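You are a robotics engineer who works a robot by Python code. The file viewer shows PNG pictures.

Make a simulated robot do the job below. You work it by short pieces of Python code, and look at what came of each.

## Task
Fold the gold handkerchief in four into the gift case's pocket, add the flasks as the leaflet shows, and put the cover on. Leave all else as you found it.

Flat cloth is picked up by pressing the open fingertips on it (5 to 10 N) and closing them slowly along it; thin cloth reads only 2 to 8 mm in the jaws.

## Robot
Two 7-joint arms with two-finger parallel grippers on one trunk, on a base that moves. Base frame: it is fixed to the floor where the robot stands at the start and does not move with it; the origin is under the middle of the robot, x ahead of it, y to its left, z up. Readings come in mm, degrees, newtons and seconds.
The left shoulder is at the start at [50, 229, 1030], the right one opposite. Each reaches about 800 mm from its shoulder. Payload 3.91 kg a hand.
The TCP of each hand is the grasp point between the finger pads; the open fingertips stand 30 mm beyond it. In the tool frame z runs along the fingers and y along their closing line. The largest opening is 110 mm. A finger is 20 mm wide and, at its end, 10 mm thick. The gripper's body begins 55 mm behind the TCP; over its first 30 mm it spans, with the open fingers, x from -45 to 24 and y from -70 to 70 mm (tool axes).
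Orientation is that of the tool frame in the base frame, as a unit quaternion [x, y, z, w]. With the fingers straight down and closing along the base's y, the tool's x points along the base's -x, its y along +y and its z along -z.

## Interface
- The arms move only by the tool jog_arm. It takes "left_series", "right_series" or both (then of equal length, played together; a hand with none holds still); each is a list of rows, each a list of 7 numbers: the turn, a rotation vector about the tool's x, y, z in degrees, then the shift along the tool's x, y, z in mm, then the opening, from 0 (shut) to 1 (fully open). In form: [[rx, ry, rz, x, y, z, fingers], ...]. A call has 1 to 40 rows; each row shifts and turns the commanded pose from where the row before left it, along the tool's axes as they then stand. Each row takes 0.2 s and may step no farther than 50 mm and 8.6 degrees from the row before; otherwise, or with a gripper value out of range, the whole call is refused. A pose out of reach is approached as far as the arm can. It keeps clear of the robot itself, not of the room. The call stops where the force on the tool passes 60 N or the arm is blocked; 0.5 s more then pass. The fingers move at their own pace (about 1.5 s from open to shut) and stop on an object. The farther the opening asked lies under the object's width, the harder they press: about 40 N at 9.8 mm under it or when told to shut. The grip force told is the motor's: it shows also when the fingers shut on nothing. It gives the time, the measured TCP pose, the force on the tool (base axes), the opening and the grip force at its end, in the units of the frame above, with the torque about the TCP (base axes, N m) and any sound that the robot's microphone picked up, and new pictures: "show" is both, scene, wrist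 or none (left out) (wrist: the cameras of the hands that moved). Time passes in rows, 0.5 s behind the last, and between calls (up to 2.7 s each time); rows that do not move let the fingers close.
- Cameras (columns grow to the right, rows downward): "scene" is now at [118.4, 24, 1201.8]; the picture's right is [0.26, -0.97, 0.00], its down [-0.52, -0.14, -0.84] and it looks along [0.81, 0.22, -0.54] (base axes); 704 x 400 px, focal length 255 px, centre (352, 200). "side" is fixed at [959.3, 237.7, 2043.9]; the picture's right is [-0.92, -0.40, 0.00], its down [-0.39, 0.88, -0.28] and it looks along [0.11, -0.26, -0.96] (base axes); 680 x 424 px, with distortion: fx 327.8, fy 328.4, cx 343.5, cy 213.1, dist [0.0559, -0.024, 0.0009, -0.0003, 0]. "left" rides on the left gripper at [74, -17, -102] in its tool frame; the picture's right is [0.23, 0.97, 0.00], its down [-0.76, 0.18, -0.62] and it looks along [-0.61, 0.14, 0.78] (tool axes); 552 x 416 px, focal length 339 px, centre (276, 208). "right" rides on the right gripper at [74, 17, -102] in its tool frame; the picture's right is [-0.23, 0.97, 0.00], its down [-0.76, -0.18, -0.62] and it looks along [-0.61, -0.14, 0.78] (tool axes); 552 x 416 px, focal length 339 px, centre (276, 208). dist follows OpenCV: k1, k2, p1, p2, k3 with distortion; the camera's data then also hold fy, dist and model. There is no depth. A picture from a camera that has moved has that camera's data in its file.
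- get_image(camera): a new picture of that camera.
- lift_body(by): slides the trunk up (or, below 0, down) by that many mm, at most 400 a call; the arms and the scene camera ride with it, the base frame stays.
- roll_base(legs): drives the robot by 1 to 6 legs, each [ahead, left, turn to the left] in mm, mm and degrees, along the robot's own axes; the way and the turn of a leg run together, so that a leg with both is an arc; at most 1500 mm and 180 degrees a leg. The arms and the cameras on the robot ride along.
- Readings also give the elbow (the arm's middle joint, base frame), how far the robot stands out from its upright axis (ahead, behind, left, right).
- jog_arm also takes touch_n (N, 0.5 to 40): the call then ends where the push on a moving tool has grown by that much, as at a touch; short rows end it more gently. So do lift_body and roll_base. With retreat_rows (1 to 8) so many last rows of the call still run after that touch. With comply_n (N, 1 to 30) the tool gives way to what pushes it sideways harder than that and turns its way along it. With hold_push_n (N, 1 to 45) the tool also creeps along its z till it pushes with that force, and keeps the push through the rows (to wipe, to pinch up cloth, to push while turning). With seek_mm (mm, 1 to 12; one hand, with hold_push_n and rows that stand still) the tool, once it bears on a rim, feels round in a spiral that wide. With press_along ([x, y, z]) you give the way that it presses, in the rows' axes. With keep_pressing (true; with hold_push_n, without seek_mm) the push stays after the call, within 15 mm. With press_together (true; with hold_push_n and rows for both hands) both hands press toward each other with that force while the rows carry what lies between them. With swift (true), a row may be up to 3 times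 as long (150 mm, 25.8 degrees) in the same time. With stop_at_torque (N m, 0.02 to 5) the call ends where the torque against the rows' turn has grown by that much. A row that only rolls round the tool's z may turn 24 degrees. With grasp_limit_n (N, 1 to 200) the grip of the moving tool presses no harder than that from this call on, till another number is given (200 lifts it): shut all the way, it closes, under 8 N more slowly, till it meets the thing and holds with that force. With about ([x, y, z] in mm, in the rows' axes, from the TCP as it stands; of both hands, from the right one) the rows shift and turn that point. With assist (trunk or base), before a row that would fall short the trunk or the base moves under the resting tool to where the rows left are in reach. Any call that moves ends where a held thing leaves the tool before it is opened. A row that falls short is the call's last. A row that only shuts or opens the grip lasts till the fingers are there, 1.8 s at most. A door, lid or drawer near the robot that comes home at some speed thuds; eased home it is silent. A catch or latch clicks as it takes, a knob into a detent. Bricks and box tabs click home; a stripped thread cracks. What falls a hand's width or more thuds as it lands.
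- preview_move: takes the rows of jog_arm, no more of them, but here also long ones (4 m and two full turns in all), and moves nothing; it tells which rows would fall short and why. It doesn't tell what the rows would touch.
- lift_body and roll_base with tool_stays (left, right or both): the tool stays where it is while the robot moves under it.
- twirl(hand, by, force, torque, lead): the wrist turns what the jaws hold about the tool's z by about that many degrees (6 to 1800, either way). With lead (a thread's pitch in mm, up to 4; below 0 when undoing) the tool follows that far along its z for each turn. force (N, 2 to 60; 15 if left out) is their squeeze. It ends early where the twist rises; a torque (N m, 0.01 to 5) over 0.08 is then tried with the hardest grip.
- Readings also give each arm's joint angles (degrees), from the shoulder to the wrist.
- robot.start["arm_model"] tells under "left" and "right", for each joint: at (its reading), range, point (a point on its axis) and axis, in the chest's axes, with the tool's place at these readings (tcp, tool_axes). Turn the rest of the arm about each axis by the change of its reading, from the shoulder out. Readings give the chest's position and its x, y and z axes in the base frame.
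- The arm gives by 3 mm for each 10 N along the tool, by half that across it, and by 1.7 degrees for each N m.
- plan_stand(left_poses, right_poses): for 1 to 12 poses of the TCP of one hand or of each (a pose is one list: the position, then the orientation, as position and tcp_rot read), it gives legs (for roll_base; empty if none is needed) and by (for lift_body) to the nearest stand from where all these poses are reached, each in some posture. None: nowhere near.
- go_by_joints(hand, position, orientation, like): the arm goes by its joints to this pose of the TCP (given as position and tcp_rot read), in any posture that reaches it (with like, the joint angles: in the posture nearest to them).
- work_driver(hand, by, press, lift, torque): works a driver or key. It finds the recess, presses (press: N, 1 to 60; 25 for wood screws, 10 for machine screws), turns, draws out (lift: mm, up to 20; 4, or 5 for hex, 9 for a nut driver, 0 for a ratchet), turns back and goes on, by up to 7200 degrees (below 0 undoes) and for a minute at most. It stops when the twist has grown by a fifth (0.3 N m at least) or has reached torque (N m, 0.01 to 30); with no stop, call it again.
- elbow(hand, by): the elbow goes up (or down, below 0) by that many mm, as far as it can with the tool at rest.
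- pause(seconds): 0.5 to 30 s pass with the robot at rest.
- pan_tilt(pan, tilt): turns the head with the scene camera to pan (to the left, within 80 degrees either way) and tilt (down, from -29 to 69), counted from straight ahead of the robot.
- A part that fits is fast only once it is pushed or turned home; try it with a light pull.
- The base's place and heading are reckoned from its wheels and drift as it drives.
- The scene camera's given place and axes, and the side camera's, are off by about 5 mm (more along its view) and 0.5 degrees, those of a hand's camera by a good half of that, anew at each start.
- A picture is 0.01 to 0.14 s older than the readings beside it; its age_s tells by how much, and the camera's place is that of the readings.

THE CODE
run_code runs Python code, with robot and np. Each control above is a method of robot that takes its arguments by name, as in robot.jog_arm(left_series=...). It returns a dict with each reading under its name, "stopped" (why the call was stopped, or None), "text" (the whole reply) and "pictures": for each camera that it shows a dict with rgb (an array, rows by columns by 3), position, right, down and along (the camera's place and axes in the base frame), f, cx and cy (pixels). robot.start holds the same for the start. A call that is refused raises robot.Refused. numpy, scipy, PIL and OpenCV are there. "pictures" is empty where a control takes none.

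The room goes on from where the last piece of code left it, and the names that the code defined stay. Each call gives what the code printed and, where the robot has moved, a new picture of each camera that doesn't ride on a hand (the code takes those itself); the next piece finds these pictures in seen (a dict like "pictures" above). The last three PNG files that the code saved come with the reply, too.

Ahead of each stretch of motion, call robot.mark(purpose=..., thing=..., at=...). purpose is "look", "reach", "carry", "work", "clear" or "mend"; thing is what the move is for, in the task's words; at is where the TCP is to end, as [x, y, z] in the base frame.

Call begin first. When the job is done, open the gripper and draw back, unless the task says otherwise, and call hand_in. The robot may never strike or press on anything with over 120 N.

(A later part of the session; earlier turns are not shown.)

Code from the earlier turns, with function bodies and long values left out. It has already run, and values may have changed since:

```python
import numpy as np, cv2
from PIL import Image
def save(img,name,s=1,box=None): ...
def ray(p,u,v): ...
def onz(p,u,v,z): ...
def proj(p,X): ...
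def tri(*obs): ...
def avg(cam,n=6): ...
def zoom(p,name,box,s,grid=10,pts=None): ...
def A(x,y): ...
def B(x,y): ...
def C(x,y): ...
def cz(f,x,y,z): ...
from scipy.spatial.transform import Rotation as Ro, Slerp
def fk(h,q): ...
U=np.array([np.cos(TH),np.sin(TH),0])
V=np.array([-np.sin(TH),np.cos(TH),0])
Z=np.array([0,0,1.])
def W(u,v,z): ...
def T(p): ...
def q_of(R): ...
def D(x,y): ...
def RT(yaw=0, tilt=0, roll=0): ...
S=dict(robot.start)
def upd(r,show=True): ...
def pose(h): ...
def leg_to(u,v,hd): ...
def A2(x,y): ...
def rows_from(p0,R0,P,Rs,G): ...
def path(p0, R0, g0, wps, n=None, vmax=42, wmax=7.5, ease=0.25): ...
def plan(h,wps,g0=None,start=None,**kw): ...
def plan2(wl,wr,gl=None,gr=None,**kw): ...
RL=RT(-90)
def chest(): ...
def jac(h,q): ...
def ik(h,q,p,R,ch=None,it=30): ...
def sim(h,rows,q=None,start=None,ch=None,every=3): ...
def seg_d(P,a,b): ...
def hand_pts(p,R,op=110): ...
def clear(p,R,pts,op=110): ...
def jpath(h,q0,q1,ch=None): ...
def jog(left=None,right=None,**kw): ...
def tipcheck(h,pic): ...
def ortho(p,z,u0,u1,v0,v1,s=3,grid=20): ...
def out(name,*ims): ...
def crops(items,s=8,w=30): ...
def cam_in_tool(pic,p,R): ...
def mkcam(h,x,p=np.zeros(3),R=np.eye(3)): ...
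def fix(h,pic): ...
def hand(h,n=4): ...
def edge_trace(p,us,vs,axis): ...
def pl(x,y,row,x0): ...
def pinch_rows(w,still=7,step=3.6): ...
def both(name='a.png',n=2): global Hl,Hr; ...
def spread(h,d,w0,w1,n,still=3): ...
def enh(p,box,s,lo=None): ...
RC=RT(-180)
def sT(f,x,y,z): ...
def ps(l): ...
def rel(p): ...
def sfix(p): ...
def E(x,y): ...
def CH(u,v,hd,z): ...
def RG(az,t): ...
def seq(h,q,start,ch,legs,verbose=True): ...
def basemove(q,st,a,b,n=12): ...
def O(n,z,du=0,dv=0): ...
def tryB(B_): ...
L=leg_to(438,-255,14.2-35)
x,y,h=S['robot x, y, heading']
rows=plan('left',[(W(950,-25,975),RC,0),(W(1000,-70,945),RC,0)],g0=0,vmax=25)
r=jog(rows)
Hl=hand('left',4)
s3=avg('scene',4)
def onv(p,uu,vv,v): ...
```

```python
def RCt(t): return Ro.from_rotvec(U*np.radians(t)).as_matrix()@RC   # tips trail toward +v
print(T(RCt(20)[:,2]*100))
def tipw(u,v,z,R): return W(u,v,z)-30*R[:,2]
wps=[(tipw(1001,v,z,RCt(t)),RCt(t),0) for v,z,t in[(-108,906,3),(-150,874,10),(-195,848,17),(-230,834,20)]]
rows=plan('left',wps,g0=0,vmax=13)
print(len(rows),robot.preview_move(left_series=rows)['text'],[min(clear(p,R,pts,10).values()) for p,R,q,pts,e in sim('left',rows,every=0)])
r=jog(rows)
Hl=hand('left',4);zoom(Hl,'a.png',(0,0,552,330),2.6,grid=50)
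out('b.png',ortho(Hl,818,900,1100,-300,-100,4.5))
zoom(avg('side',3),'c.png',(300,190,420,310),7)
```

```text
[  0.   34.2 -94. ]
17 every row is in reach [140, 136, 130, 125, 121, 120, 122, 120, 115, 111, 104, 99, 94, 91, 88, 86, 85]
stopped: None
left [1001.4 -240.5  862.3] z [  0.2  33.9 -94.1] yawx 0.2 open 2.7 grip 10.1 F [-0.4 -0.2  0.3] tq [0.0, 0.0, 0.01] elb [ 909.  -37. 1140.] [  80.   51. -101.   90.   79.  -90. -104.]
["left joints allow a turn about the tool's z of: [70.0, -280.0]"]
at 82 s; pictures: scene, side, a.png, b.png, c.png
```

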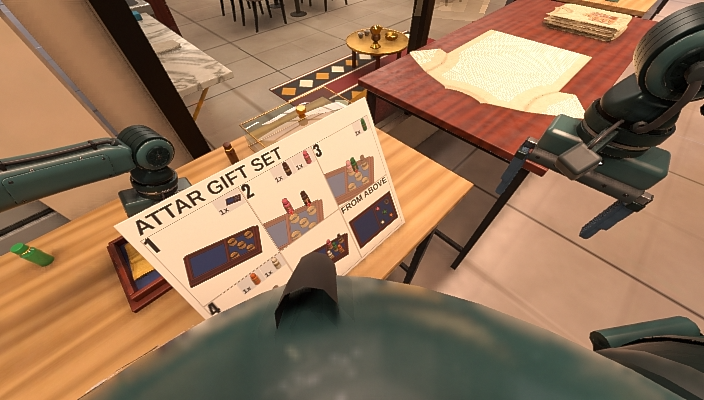

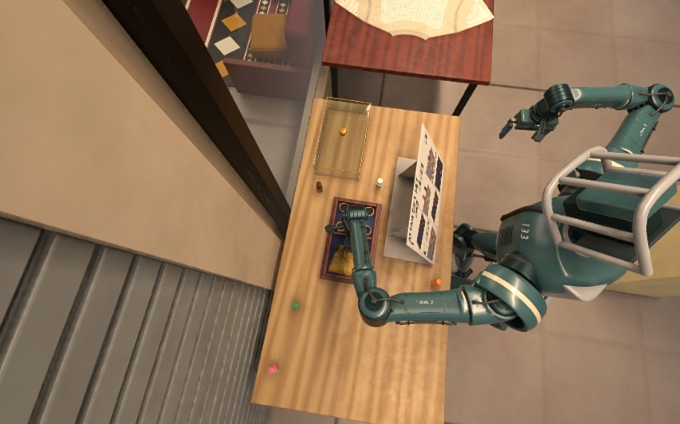

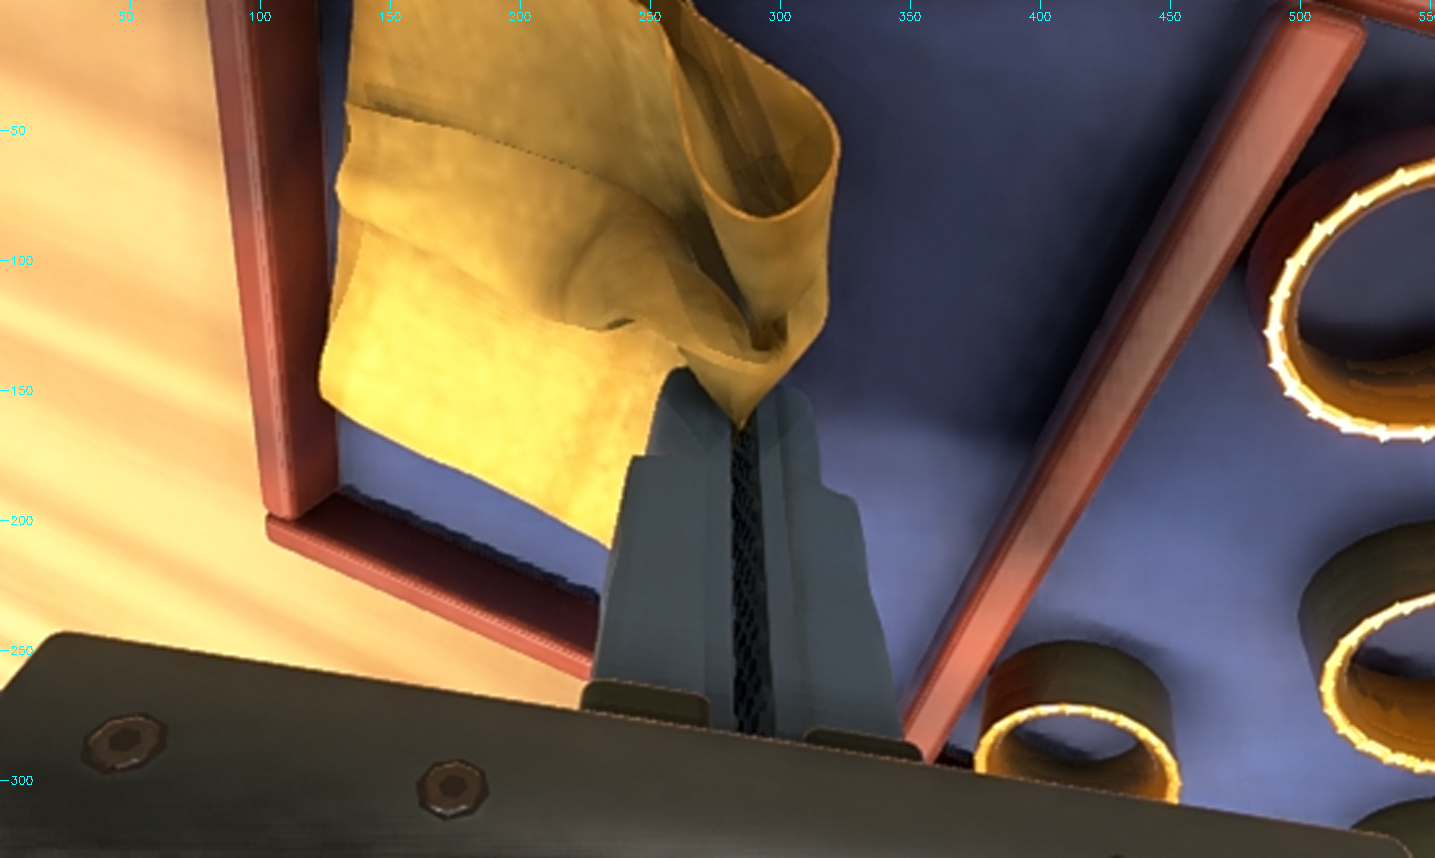

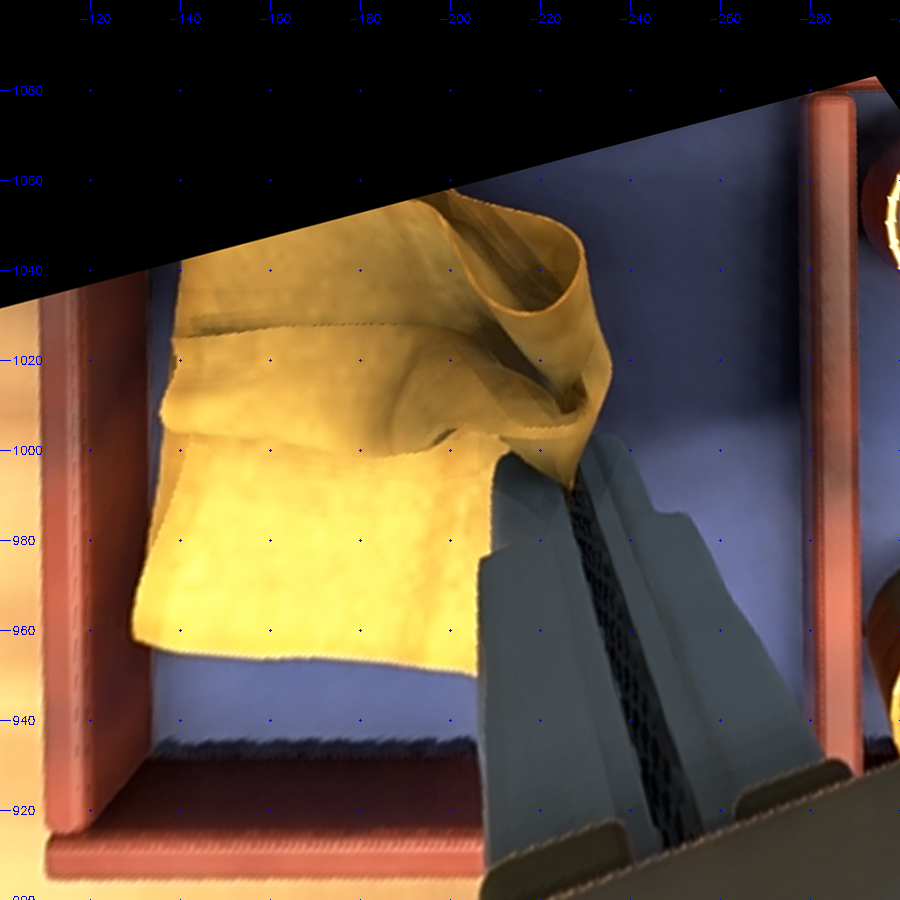

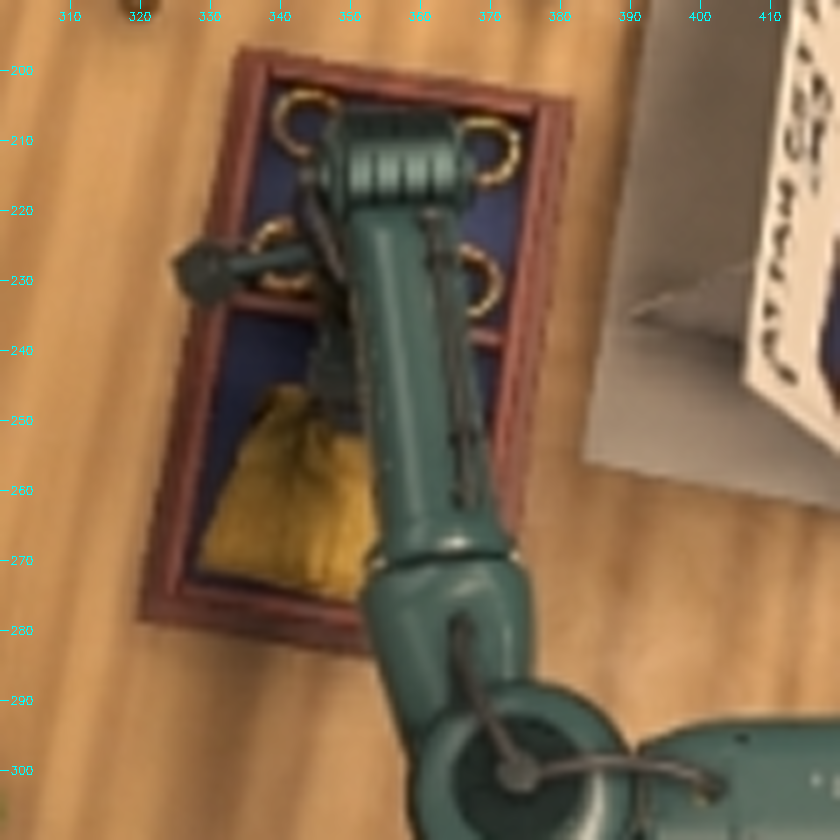

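```python
H_p=Hl
R20=RCt(20)
r=jog(plan('left',[(tipw(1000,-242,826,R20),R20,0)],g0=0,vmax=6))
robot.mark(purpose='clear',thing='gold handkerchief',at=W(1000,-235,935).round().tolist())
rows=plan('left',[(tipw(1000,-247,826,R20),R20,20),(tipw(1000,-252,850,R20),R20,24),(W(985,-225,945),RCt(4),45)],g0=3,vmax=14)
print(np.round(rows,1)[:5])
r=jog(rows)
Hl=hand('left',4);zoom(Hl,'a.png',(0,0,552,330),2.6,grid=50)
out('b.png',ortho(Hl,818,900,1100,-300,-100,4.5))
```

```text
stopped: None
left [ 998.6 -251.1  854. ] z [ -0.3  34.2 -94. ] yawx -0.0 open 2.7 grip 9.8 F [-0.3  0.5 -0.4] tq [-0.02, -0.01, 0.02] elb [ 910.  -49. 1135.] [  80.   48. -101.   88.   79.  -90. -103.]
["left joints allow a turn about the tool's z of: [70.0, -280.0]"]
[[  0.    0.1  -0.1   1.2   4.4  -1.7   0.1]
 [  0.    0.1  -0.    0.2   2.2  -3.7   0.2]
 [  0.    0.    0.   -0.   -2.1 -13.1   0.2]
 [ -1.    0.    0.   -0.1  -4.1 -12.3   0.2]
 [ -2.5   0.   -0.   -0.8  -5.2 -10.1   0.3]]
stopped: None
left [ 985.  -226.2  945.4] z [  0.1   7.4 -99.7] yawx -0.2 open 44.7 grip 0.1 F [-0.1  0.8 -0.3] tq [0.0, -0.02, 0.02] elb [ 886.   42. 1166.] [  85.   66.  -92.  105.   85.  -88. -106.]
["left joints allow a turn about the tool's z of: [60.0, -270.0]"]
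at 85 s; pictures: scene, side, a.png, b.png
```

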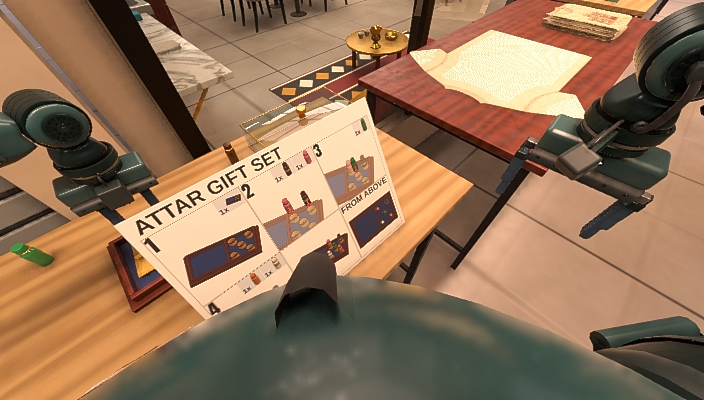

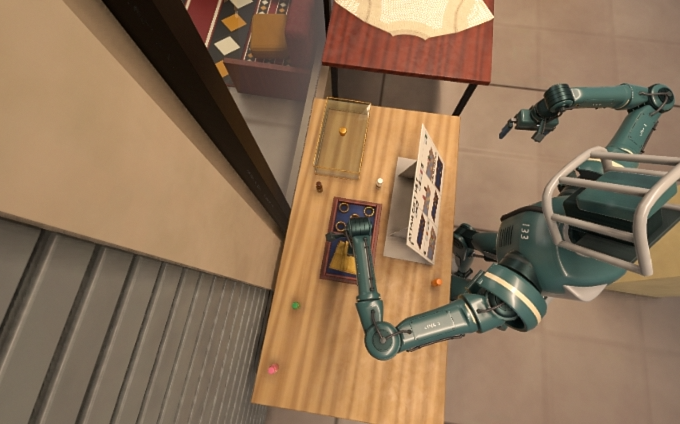

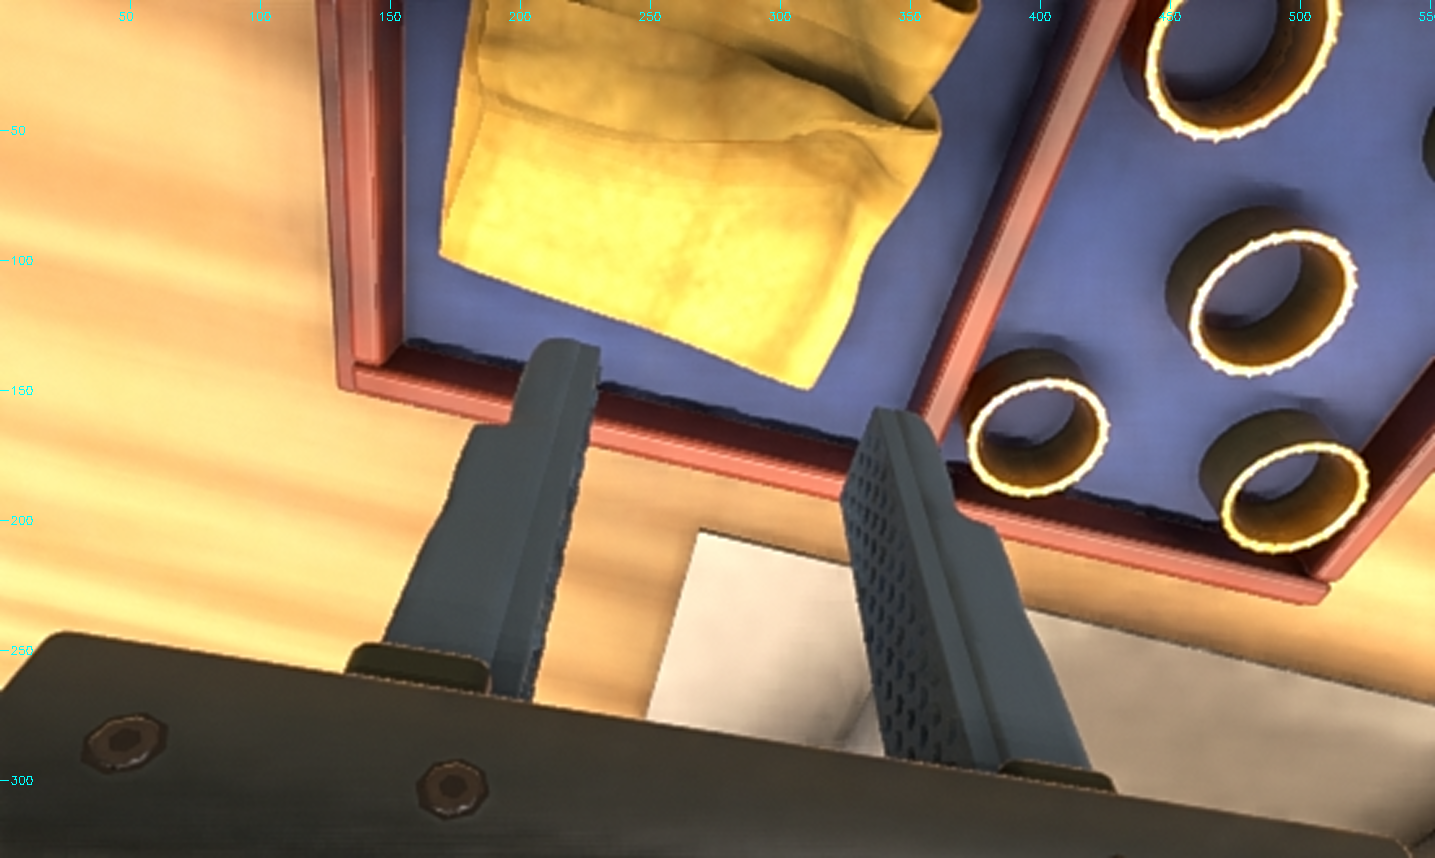

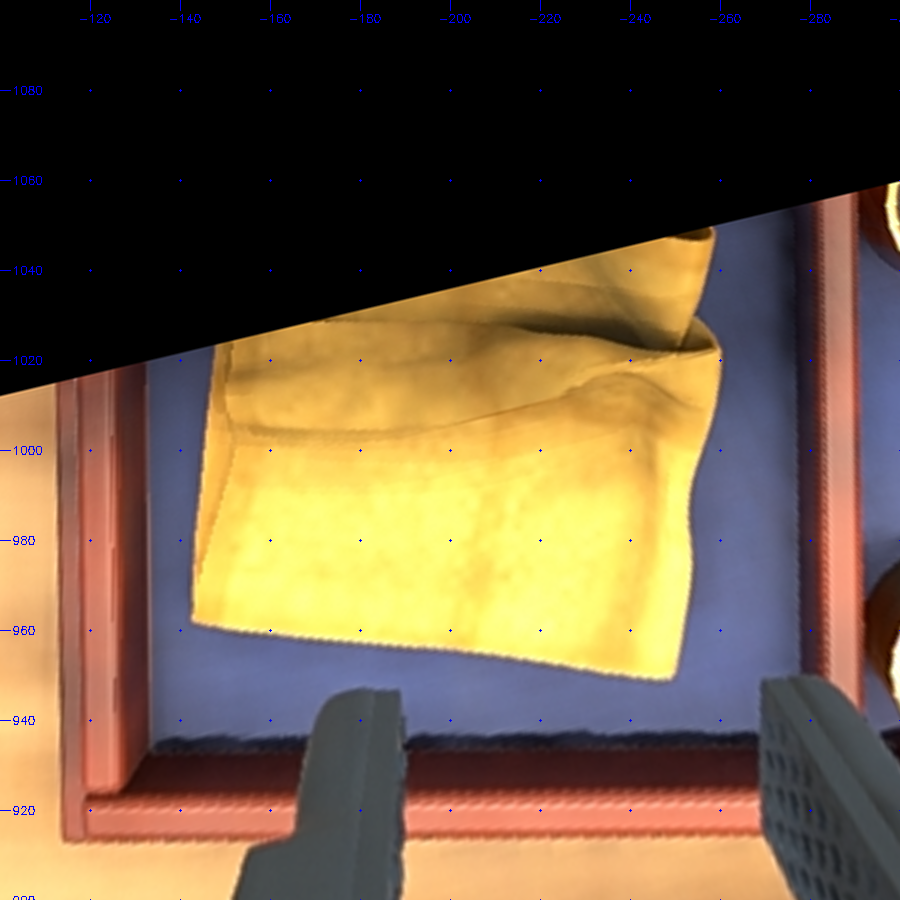

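```python
H_q=Hl
robot.mark(purpose='reach',thing='pink flask',at=O('pink',855).round().tolist())
r=jog(plan('left',[(W(1030,-180,945),RG(3,0),55)],vmax=25))
Hl=hand('left',8);H_r=Hl
Image.fromarray(enh(Hl,(190,0,460,220),5.5)).save('a.png')
zoom(Hl,'c.png',(190,0,460,220),5.5,grid=20)
out('b.png',ortho(Hl,820,900,1100,-300,-100,5))
```

```text
stopped: None
left [1030.5 -177.6  943.2] z [   0.6   -0.1 -100. ] yawx 2.9 open 54.7 grip 0.1 F [ 0.6 -0.2 -0.4] tq [0.0, 0.02, -0.01] elb [ 867.   72. 1167.] [  83.   73.  -90.   98.   87.  -84. -117.]
["left joints allow a turn about the tool's z of: [50.0, -280.0]"]
at 86 s; pictures: scene, side, a.png, c.png, b.png
```

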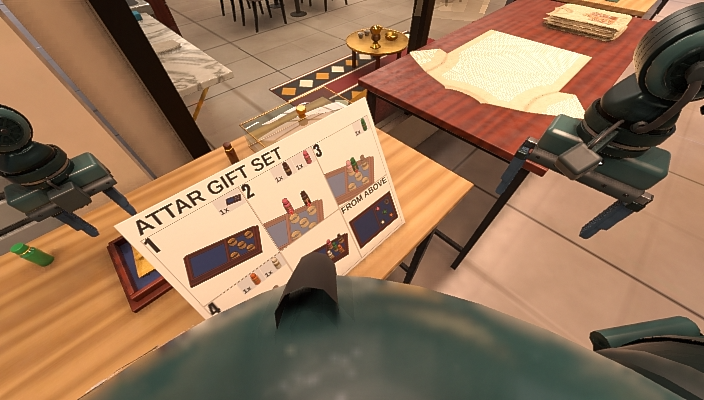

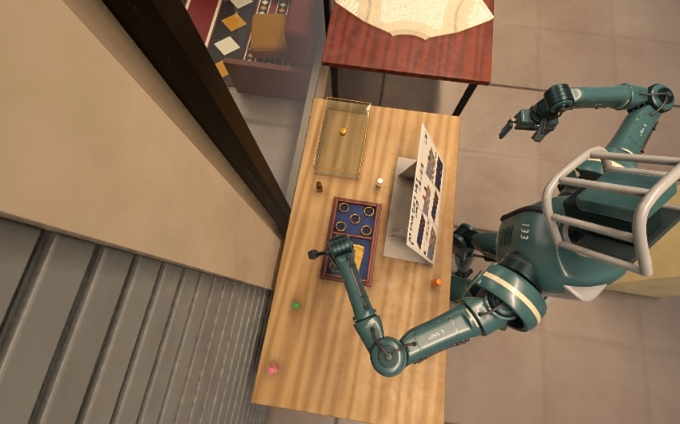

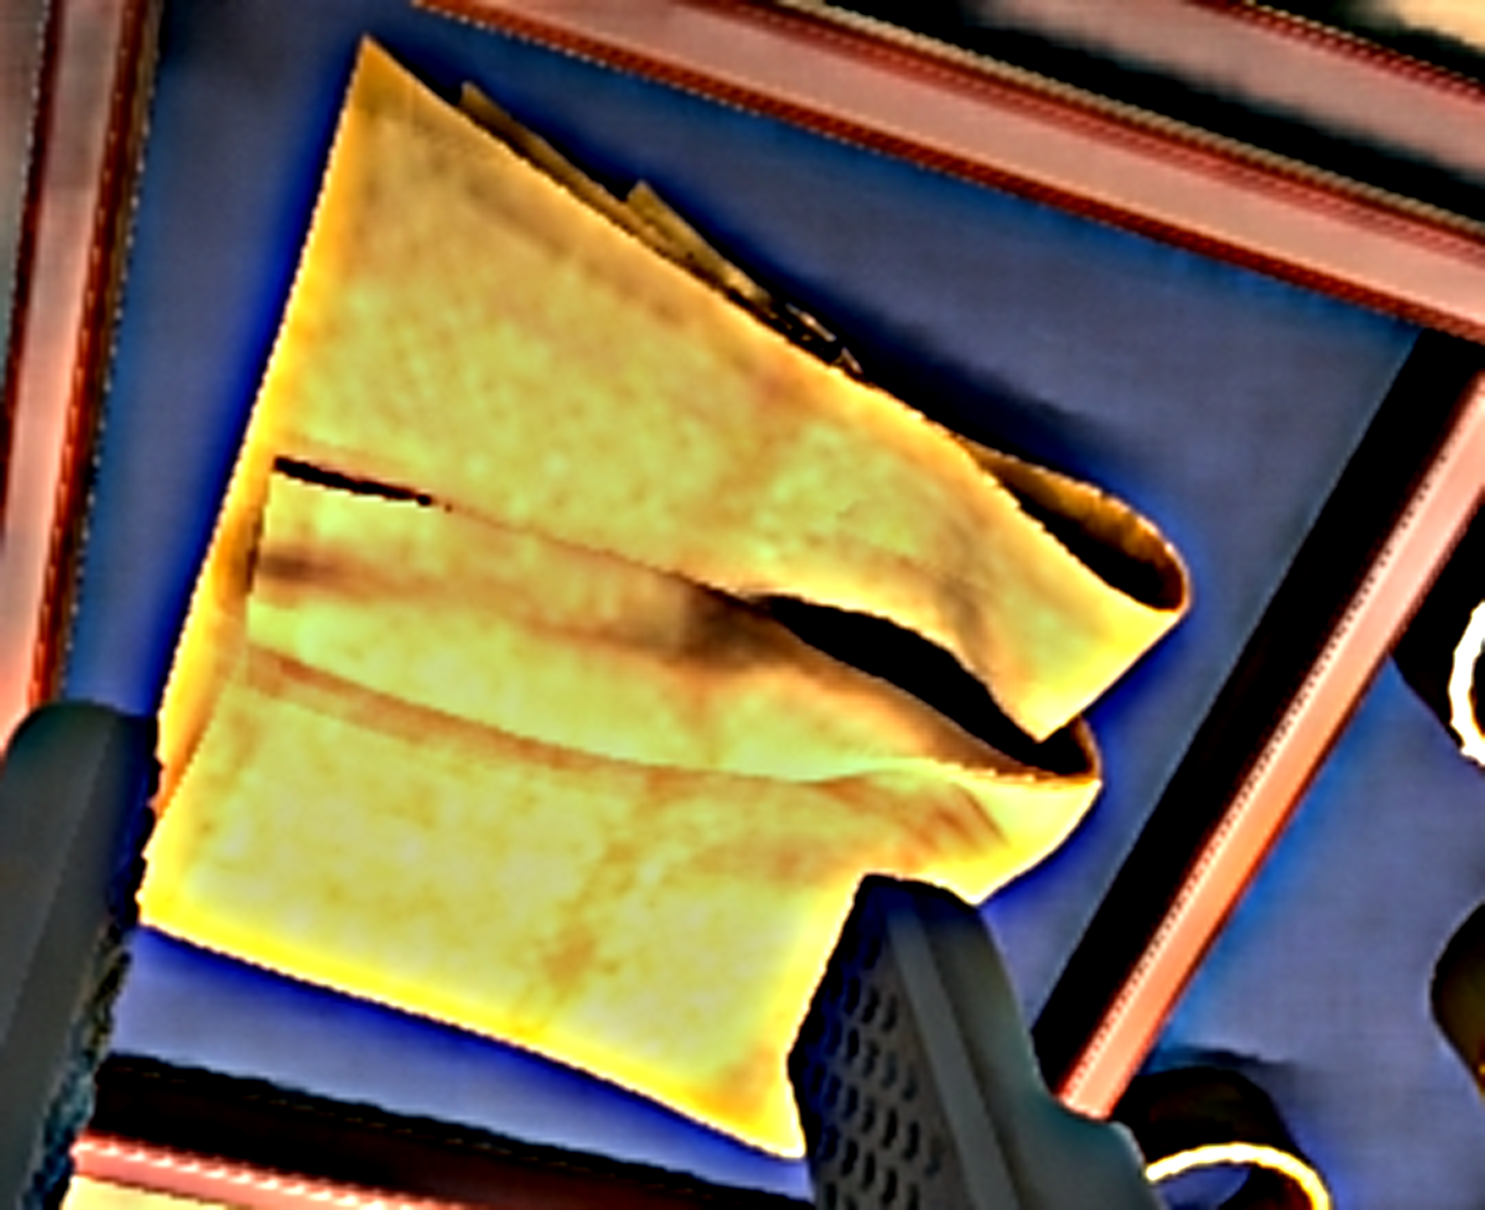

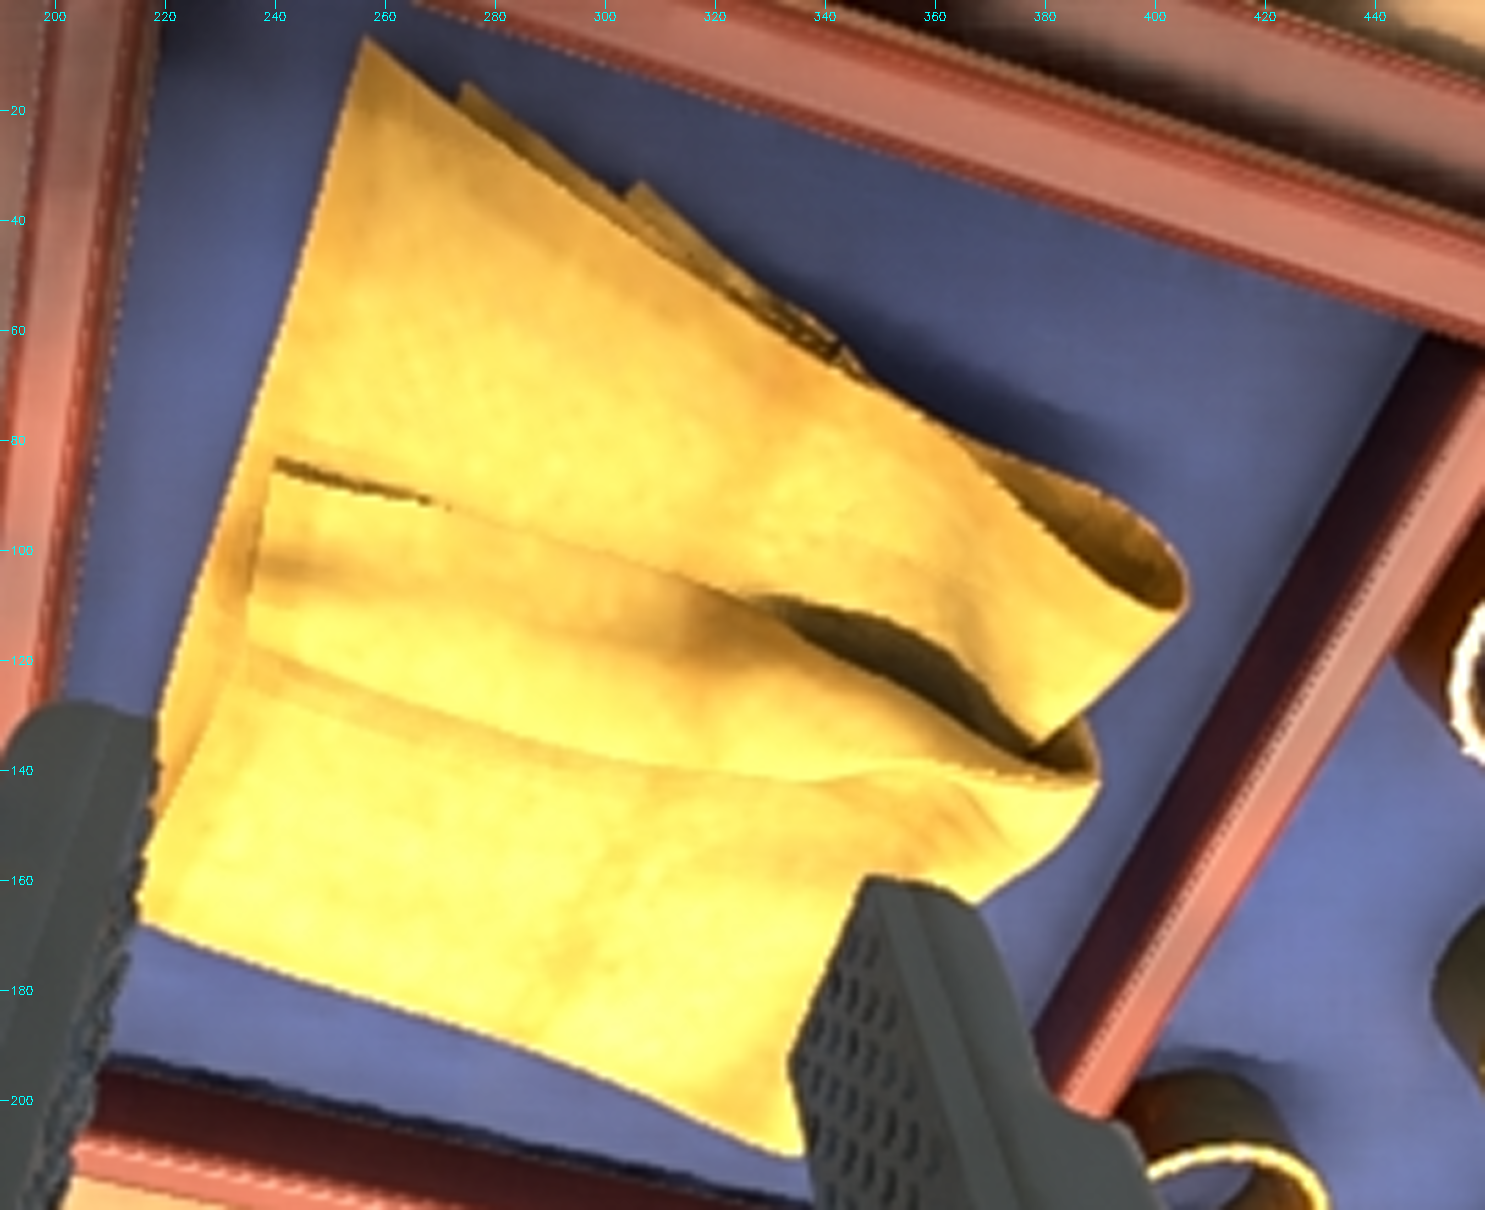

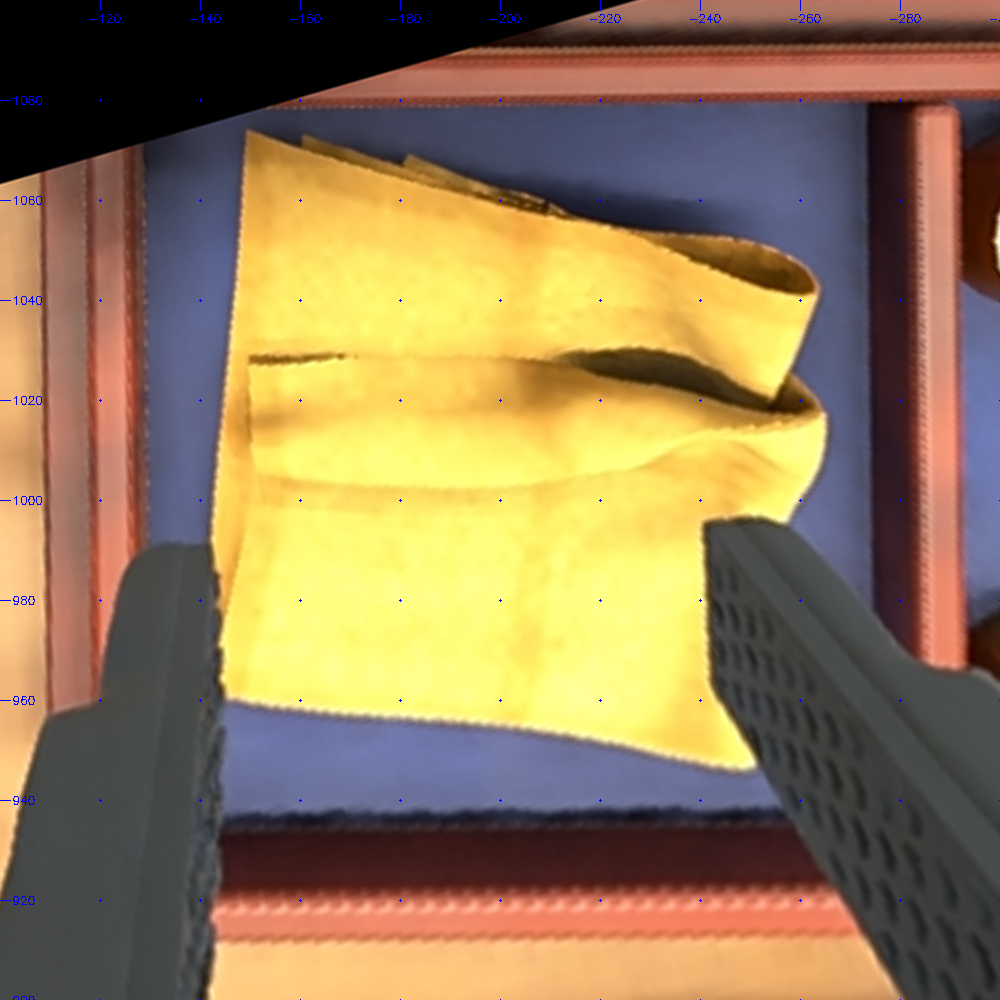

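```python
robot.mark(purpose='mend',thing='gold handkerchief',at=W(1005,-168,850).round().tolist())
rows=plan('left',[(W(1012,-176,915),RT(-125),30),(W(1004,-172,878),RL,24)],vmax=25)
print(len(rows),robot.preview_move(left_series=rows)['text'])
r=jog(rows)
Hl=hand('left',8);H_s=Hl
Image.fromarray(enh(Hl,(160,0,440,220),5.3)).save('a.png')
zoom(Hl,'c.png',(160,0,440,220),5.3,grid=20)
out('b.png',ortho(Hl,820,900,1100,-300,-100,5))
```

```text
13 every row is in reach
stopped: None
left [1003.7 -175.4  878.9] z [  -0.2   -0.4 -100. ] yawx 90.0 open 24.7 grip 0.0 F [-0.4 -0.2 -0.6] tq [-0.01, -0.04, 0.04] elb [ 861.   75. 1153.] [ 78.  73. -96. 102.  83. -74. -26.]
["left joints allow a turn about the tool's z of: [140.0, -190.0]"]
at 89 s; pictures: scene, side, a.png, c.png, b.png
```

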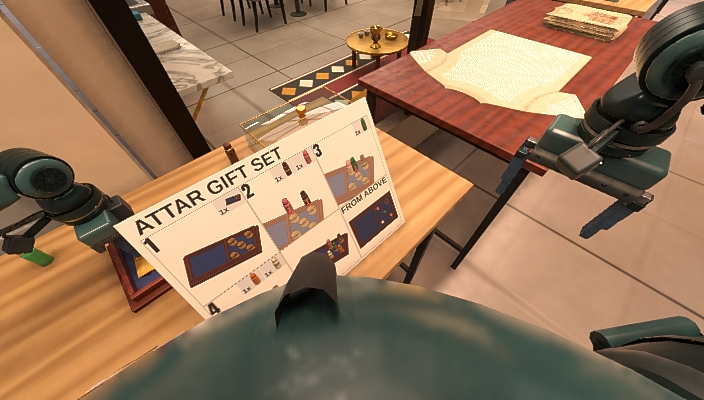

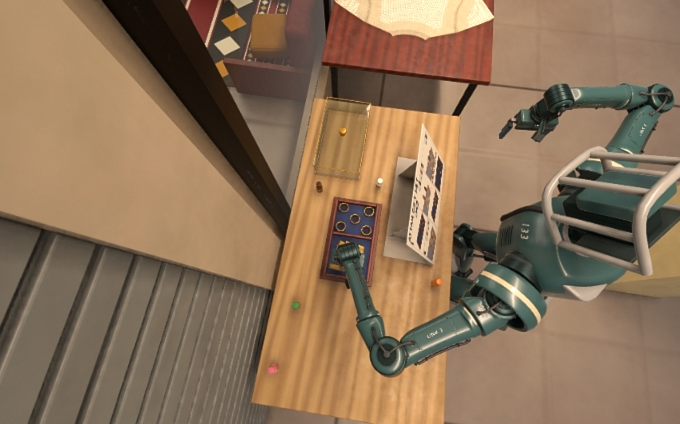

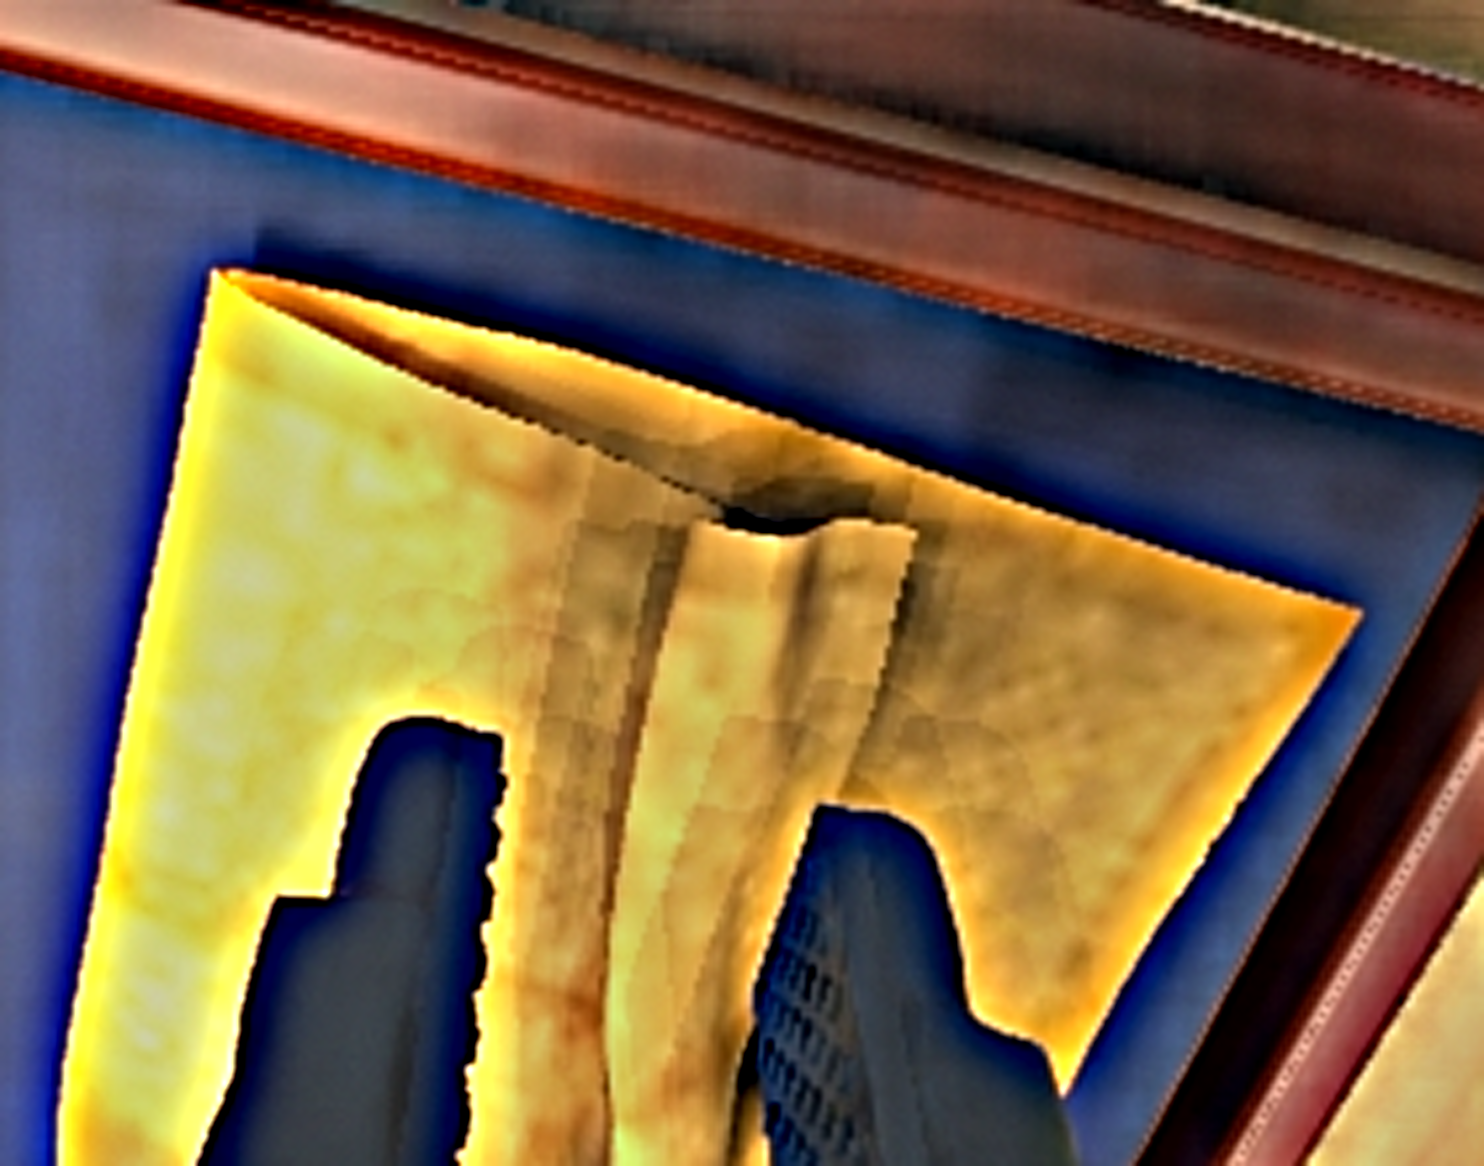

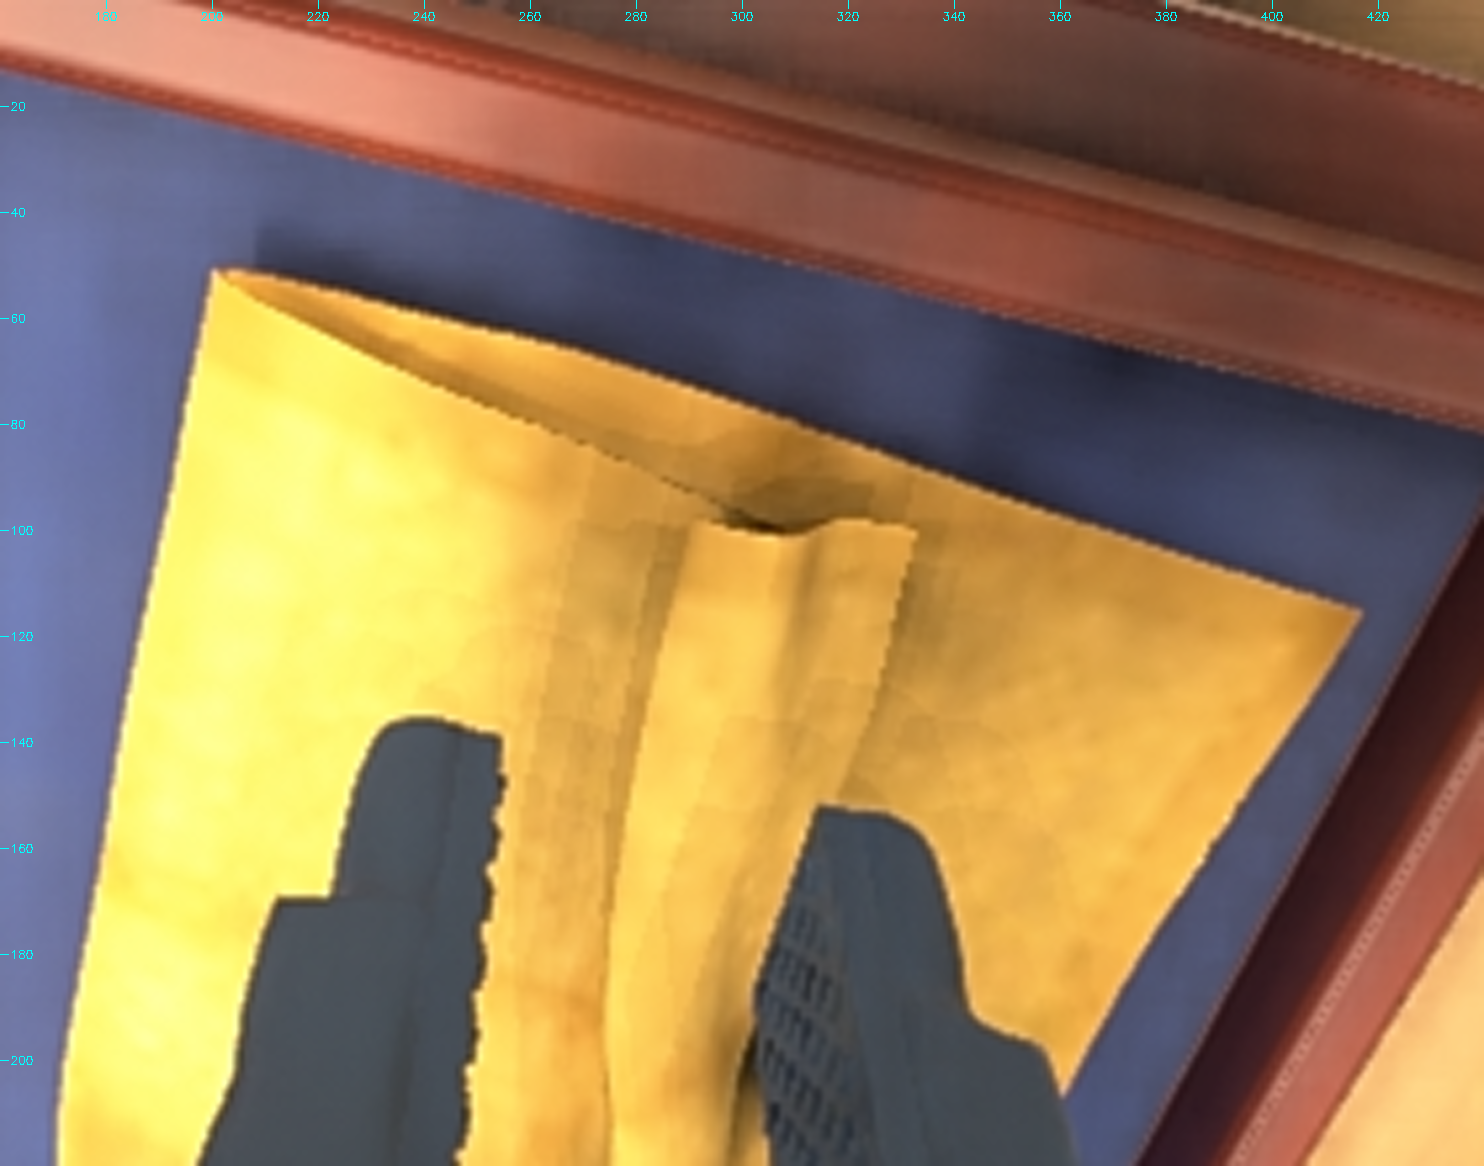

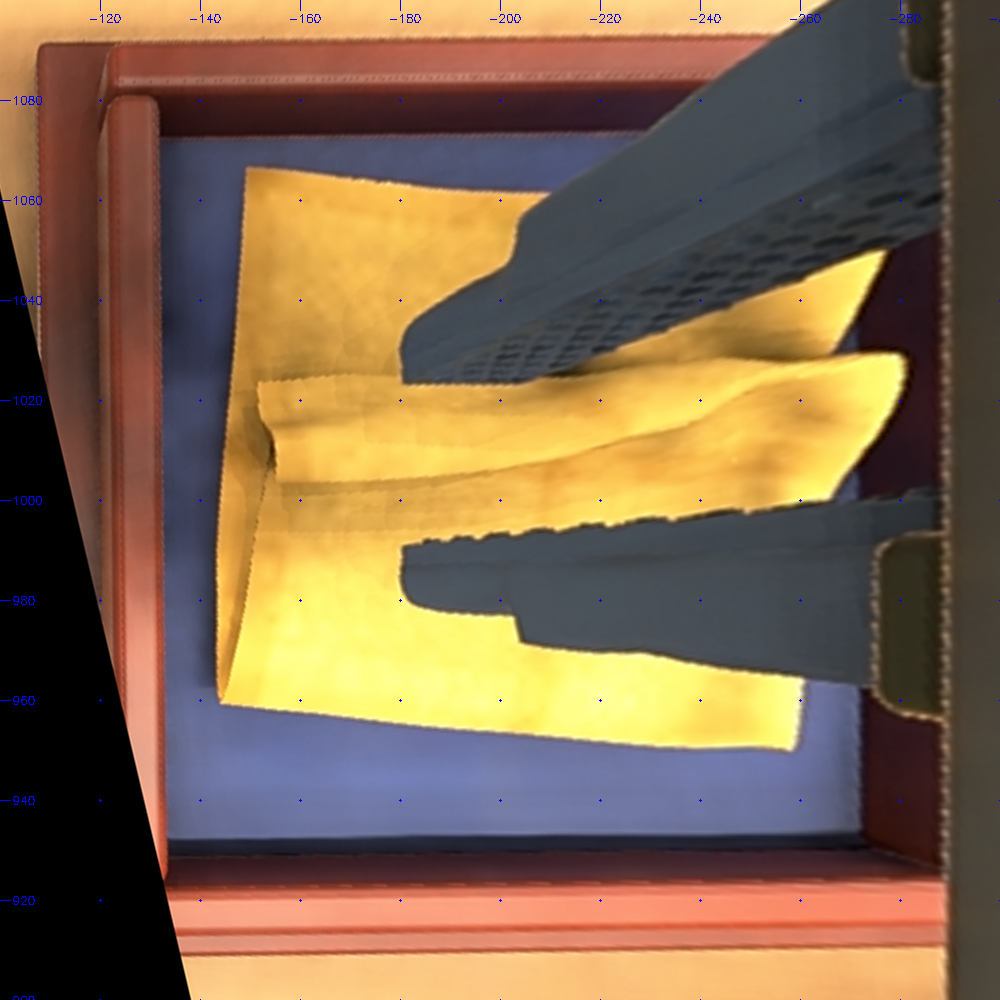

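```python
for n,a,b in[('L2 corner',(256.6,6.7),(417.3,115)),('top corner',(239.6,84),(333,100.3)),('fold corner',(215.5,167.5),(200.5,51))]:
    X,e=tri((H_r,*a),(H_s,*b));print(n,T(X),e)
r=jog(plan('left',[(W(1004.5,-167,862),RL,23),(W(1004.5,-166,851),RL,22)],vmax=10))
def spread(h,d,w0,w1,n,still=3):
    R=pose(h)[1]; dd=R.T@d/n; dd[2]=0
    return [[0]*6+[w0/110]]*still+[[0,0,0,*dd.round(3).tolist(),(w0+(w1-w0)*(i+1)/n)/110] for i in range(n)]
r=jog(spread('left',10*U,22,42,6,still=5),hold_push_n=4)
Hl=hand('left',6)
zoom(Hl,'c.png',(160,20,460,240),5,grid=20)
out('b.png',ortho(Hl,816,900,1100,-300,-100,5))
```

```text
L2 corner [1072.1 -150.8  810.5] [np.float64(1.5), np.float64(1.5)]
top corner [1025.5 -151.3  815.7] [np.float64(2.0), np.float64(2.0)]
fold corner [ 958.8 -145.   817.4] [np.float64(0.3), np.float64(0.3)]
stopped: None
left [1005.7 -164.9  851.3] z [  -0.2   -0.4 -100. ] yawx 90.0 open 22.4 grip 0.0 F [ 0.1 -0.  -0.6] tq [0.01, 0.01, -0.07] elb [ 860.   78. 1147.] [ 75.  73. -97. 100.  82. -70. -27.]
["left joints allow a turn about the tool's z of: [140.0, -200.0]"]
stopped: None
left [1013.2 -166.7  844.5] z [  -0.4    0.2 -100. ] yawx 90.0 open 42.4 grip 0.1 F [-1.5  0.6  5. ] tq [0.02, 0.07, 0.03] elb [ 861.   71. 1144.] [ 74.  72. -97.  97.  82. -69. -28.]
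["left joints allow a turn about the tool's z of: [140.0, -200.0]"]
at 93 s; pictures: scene, side, c.png, b.png
```

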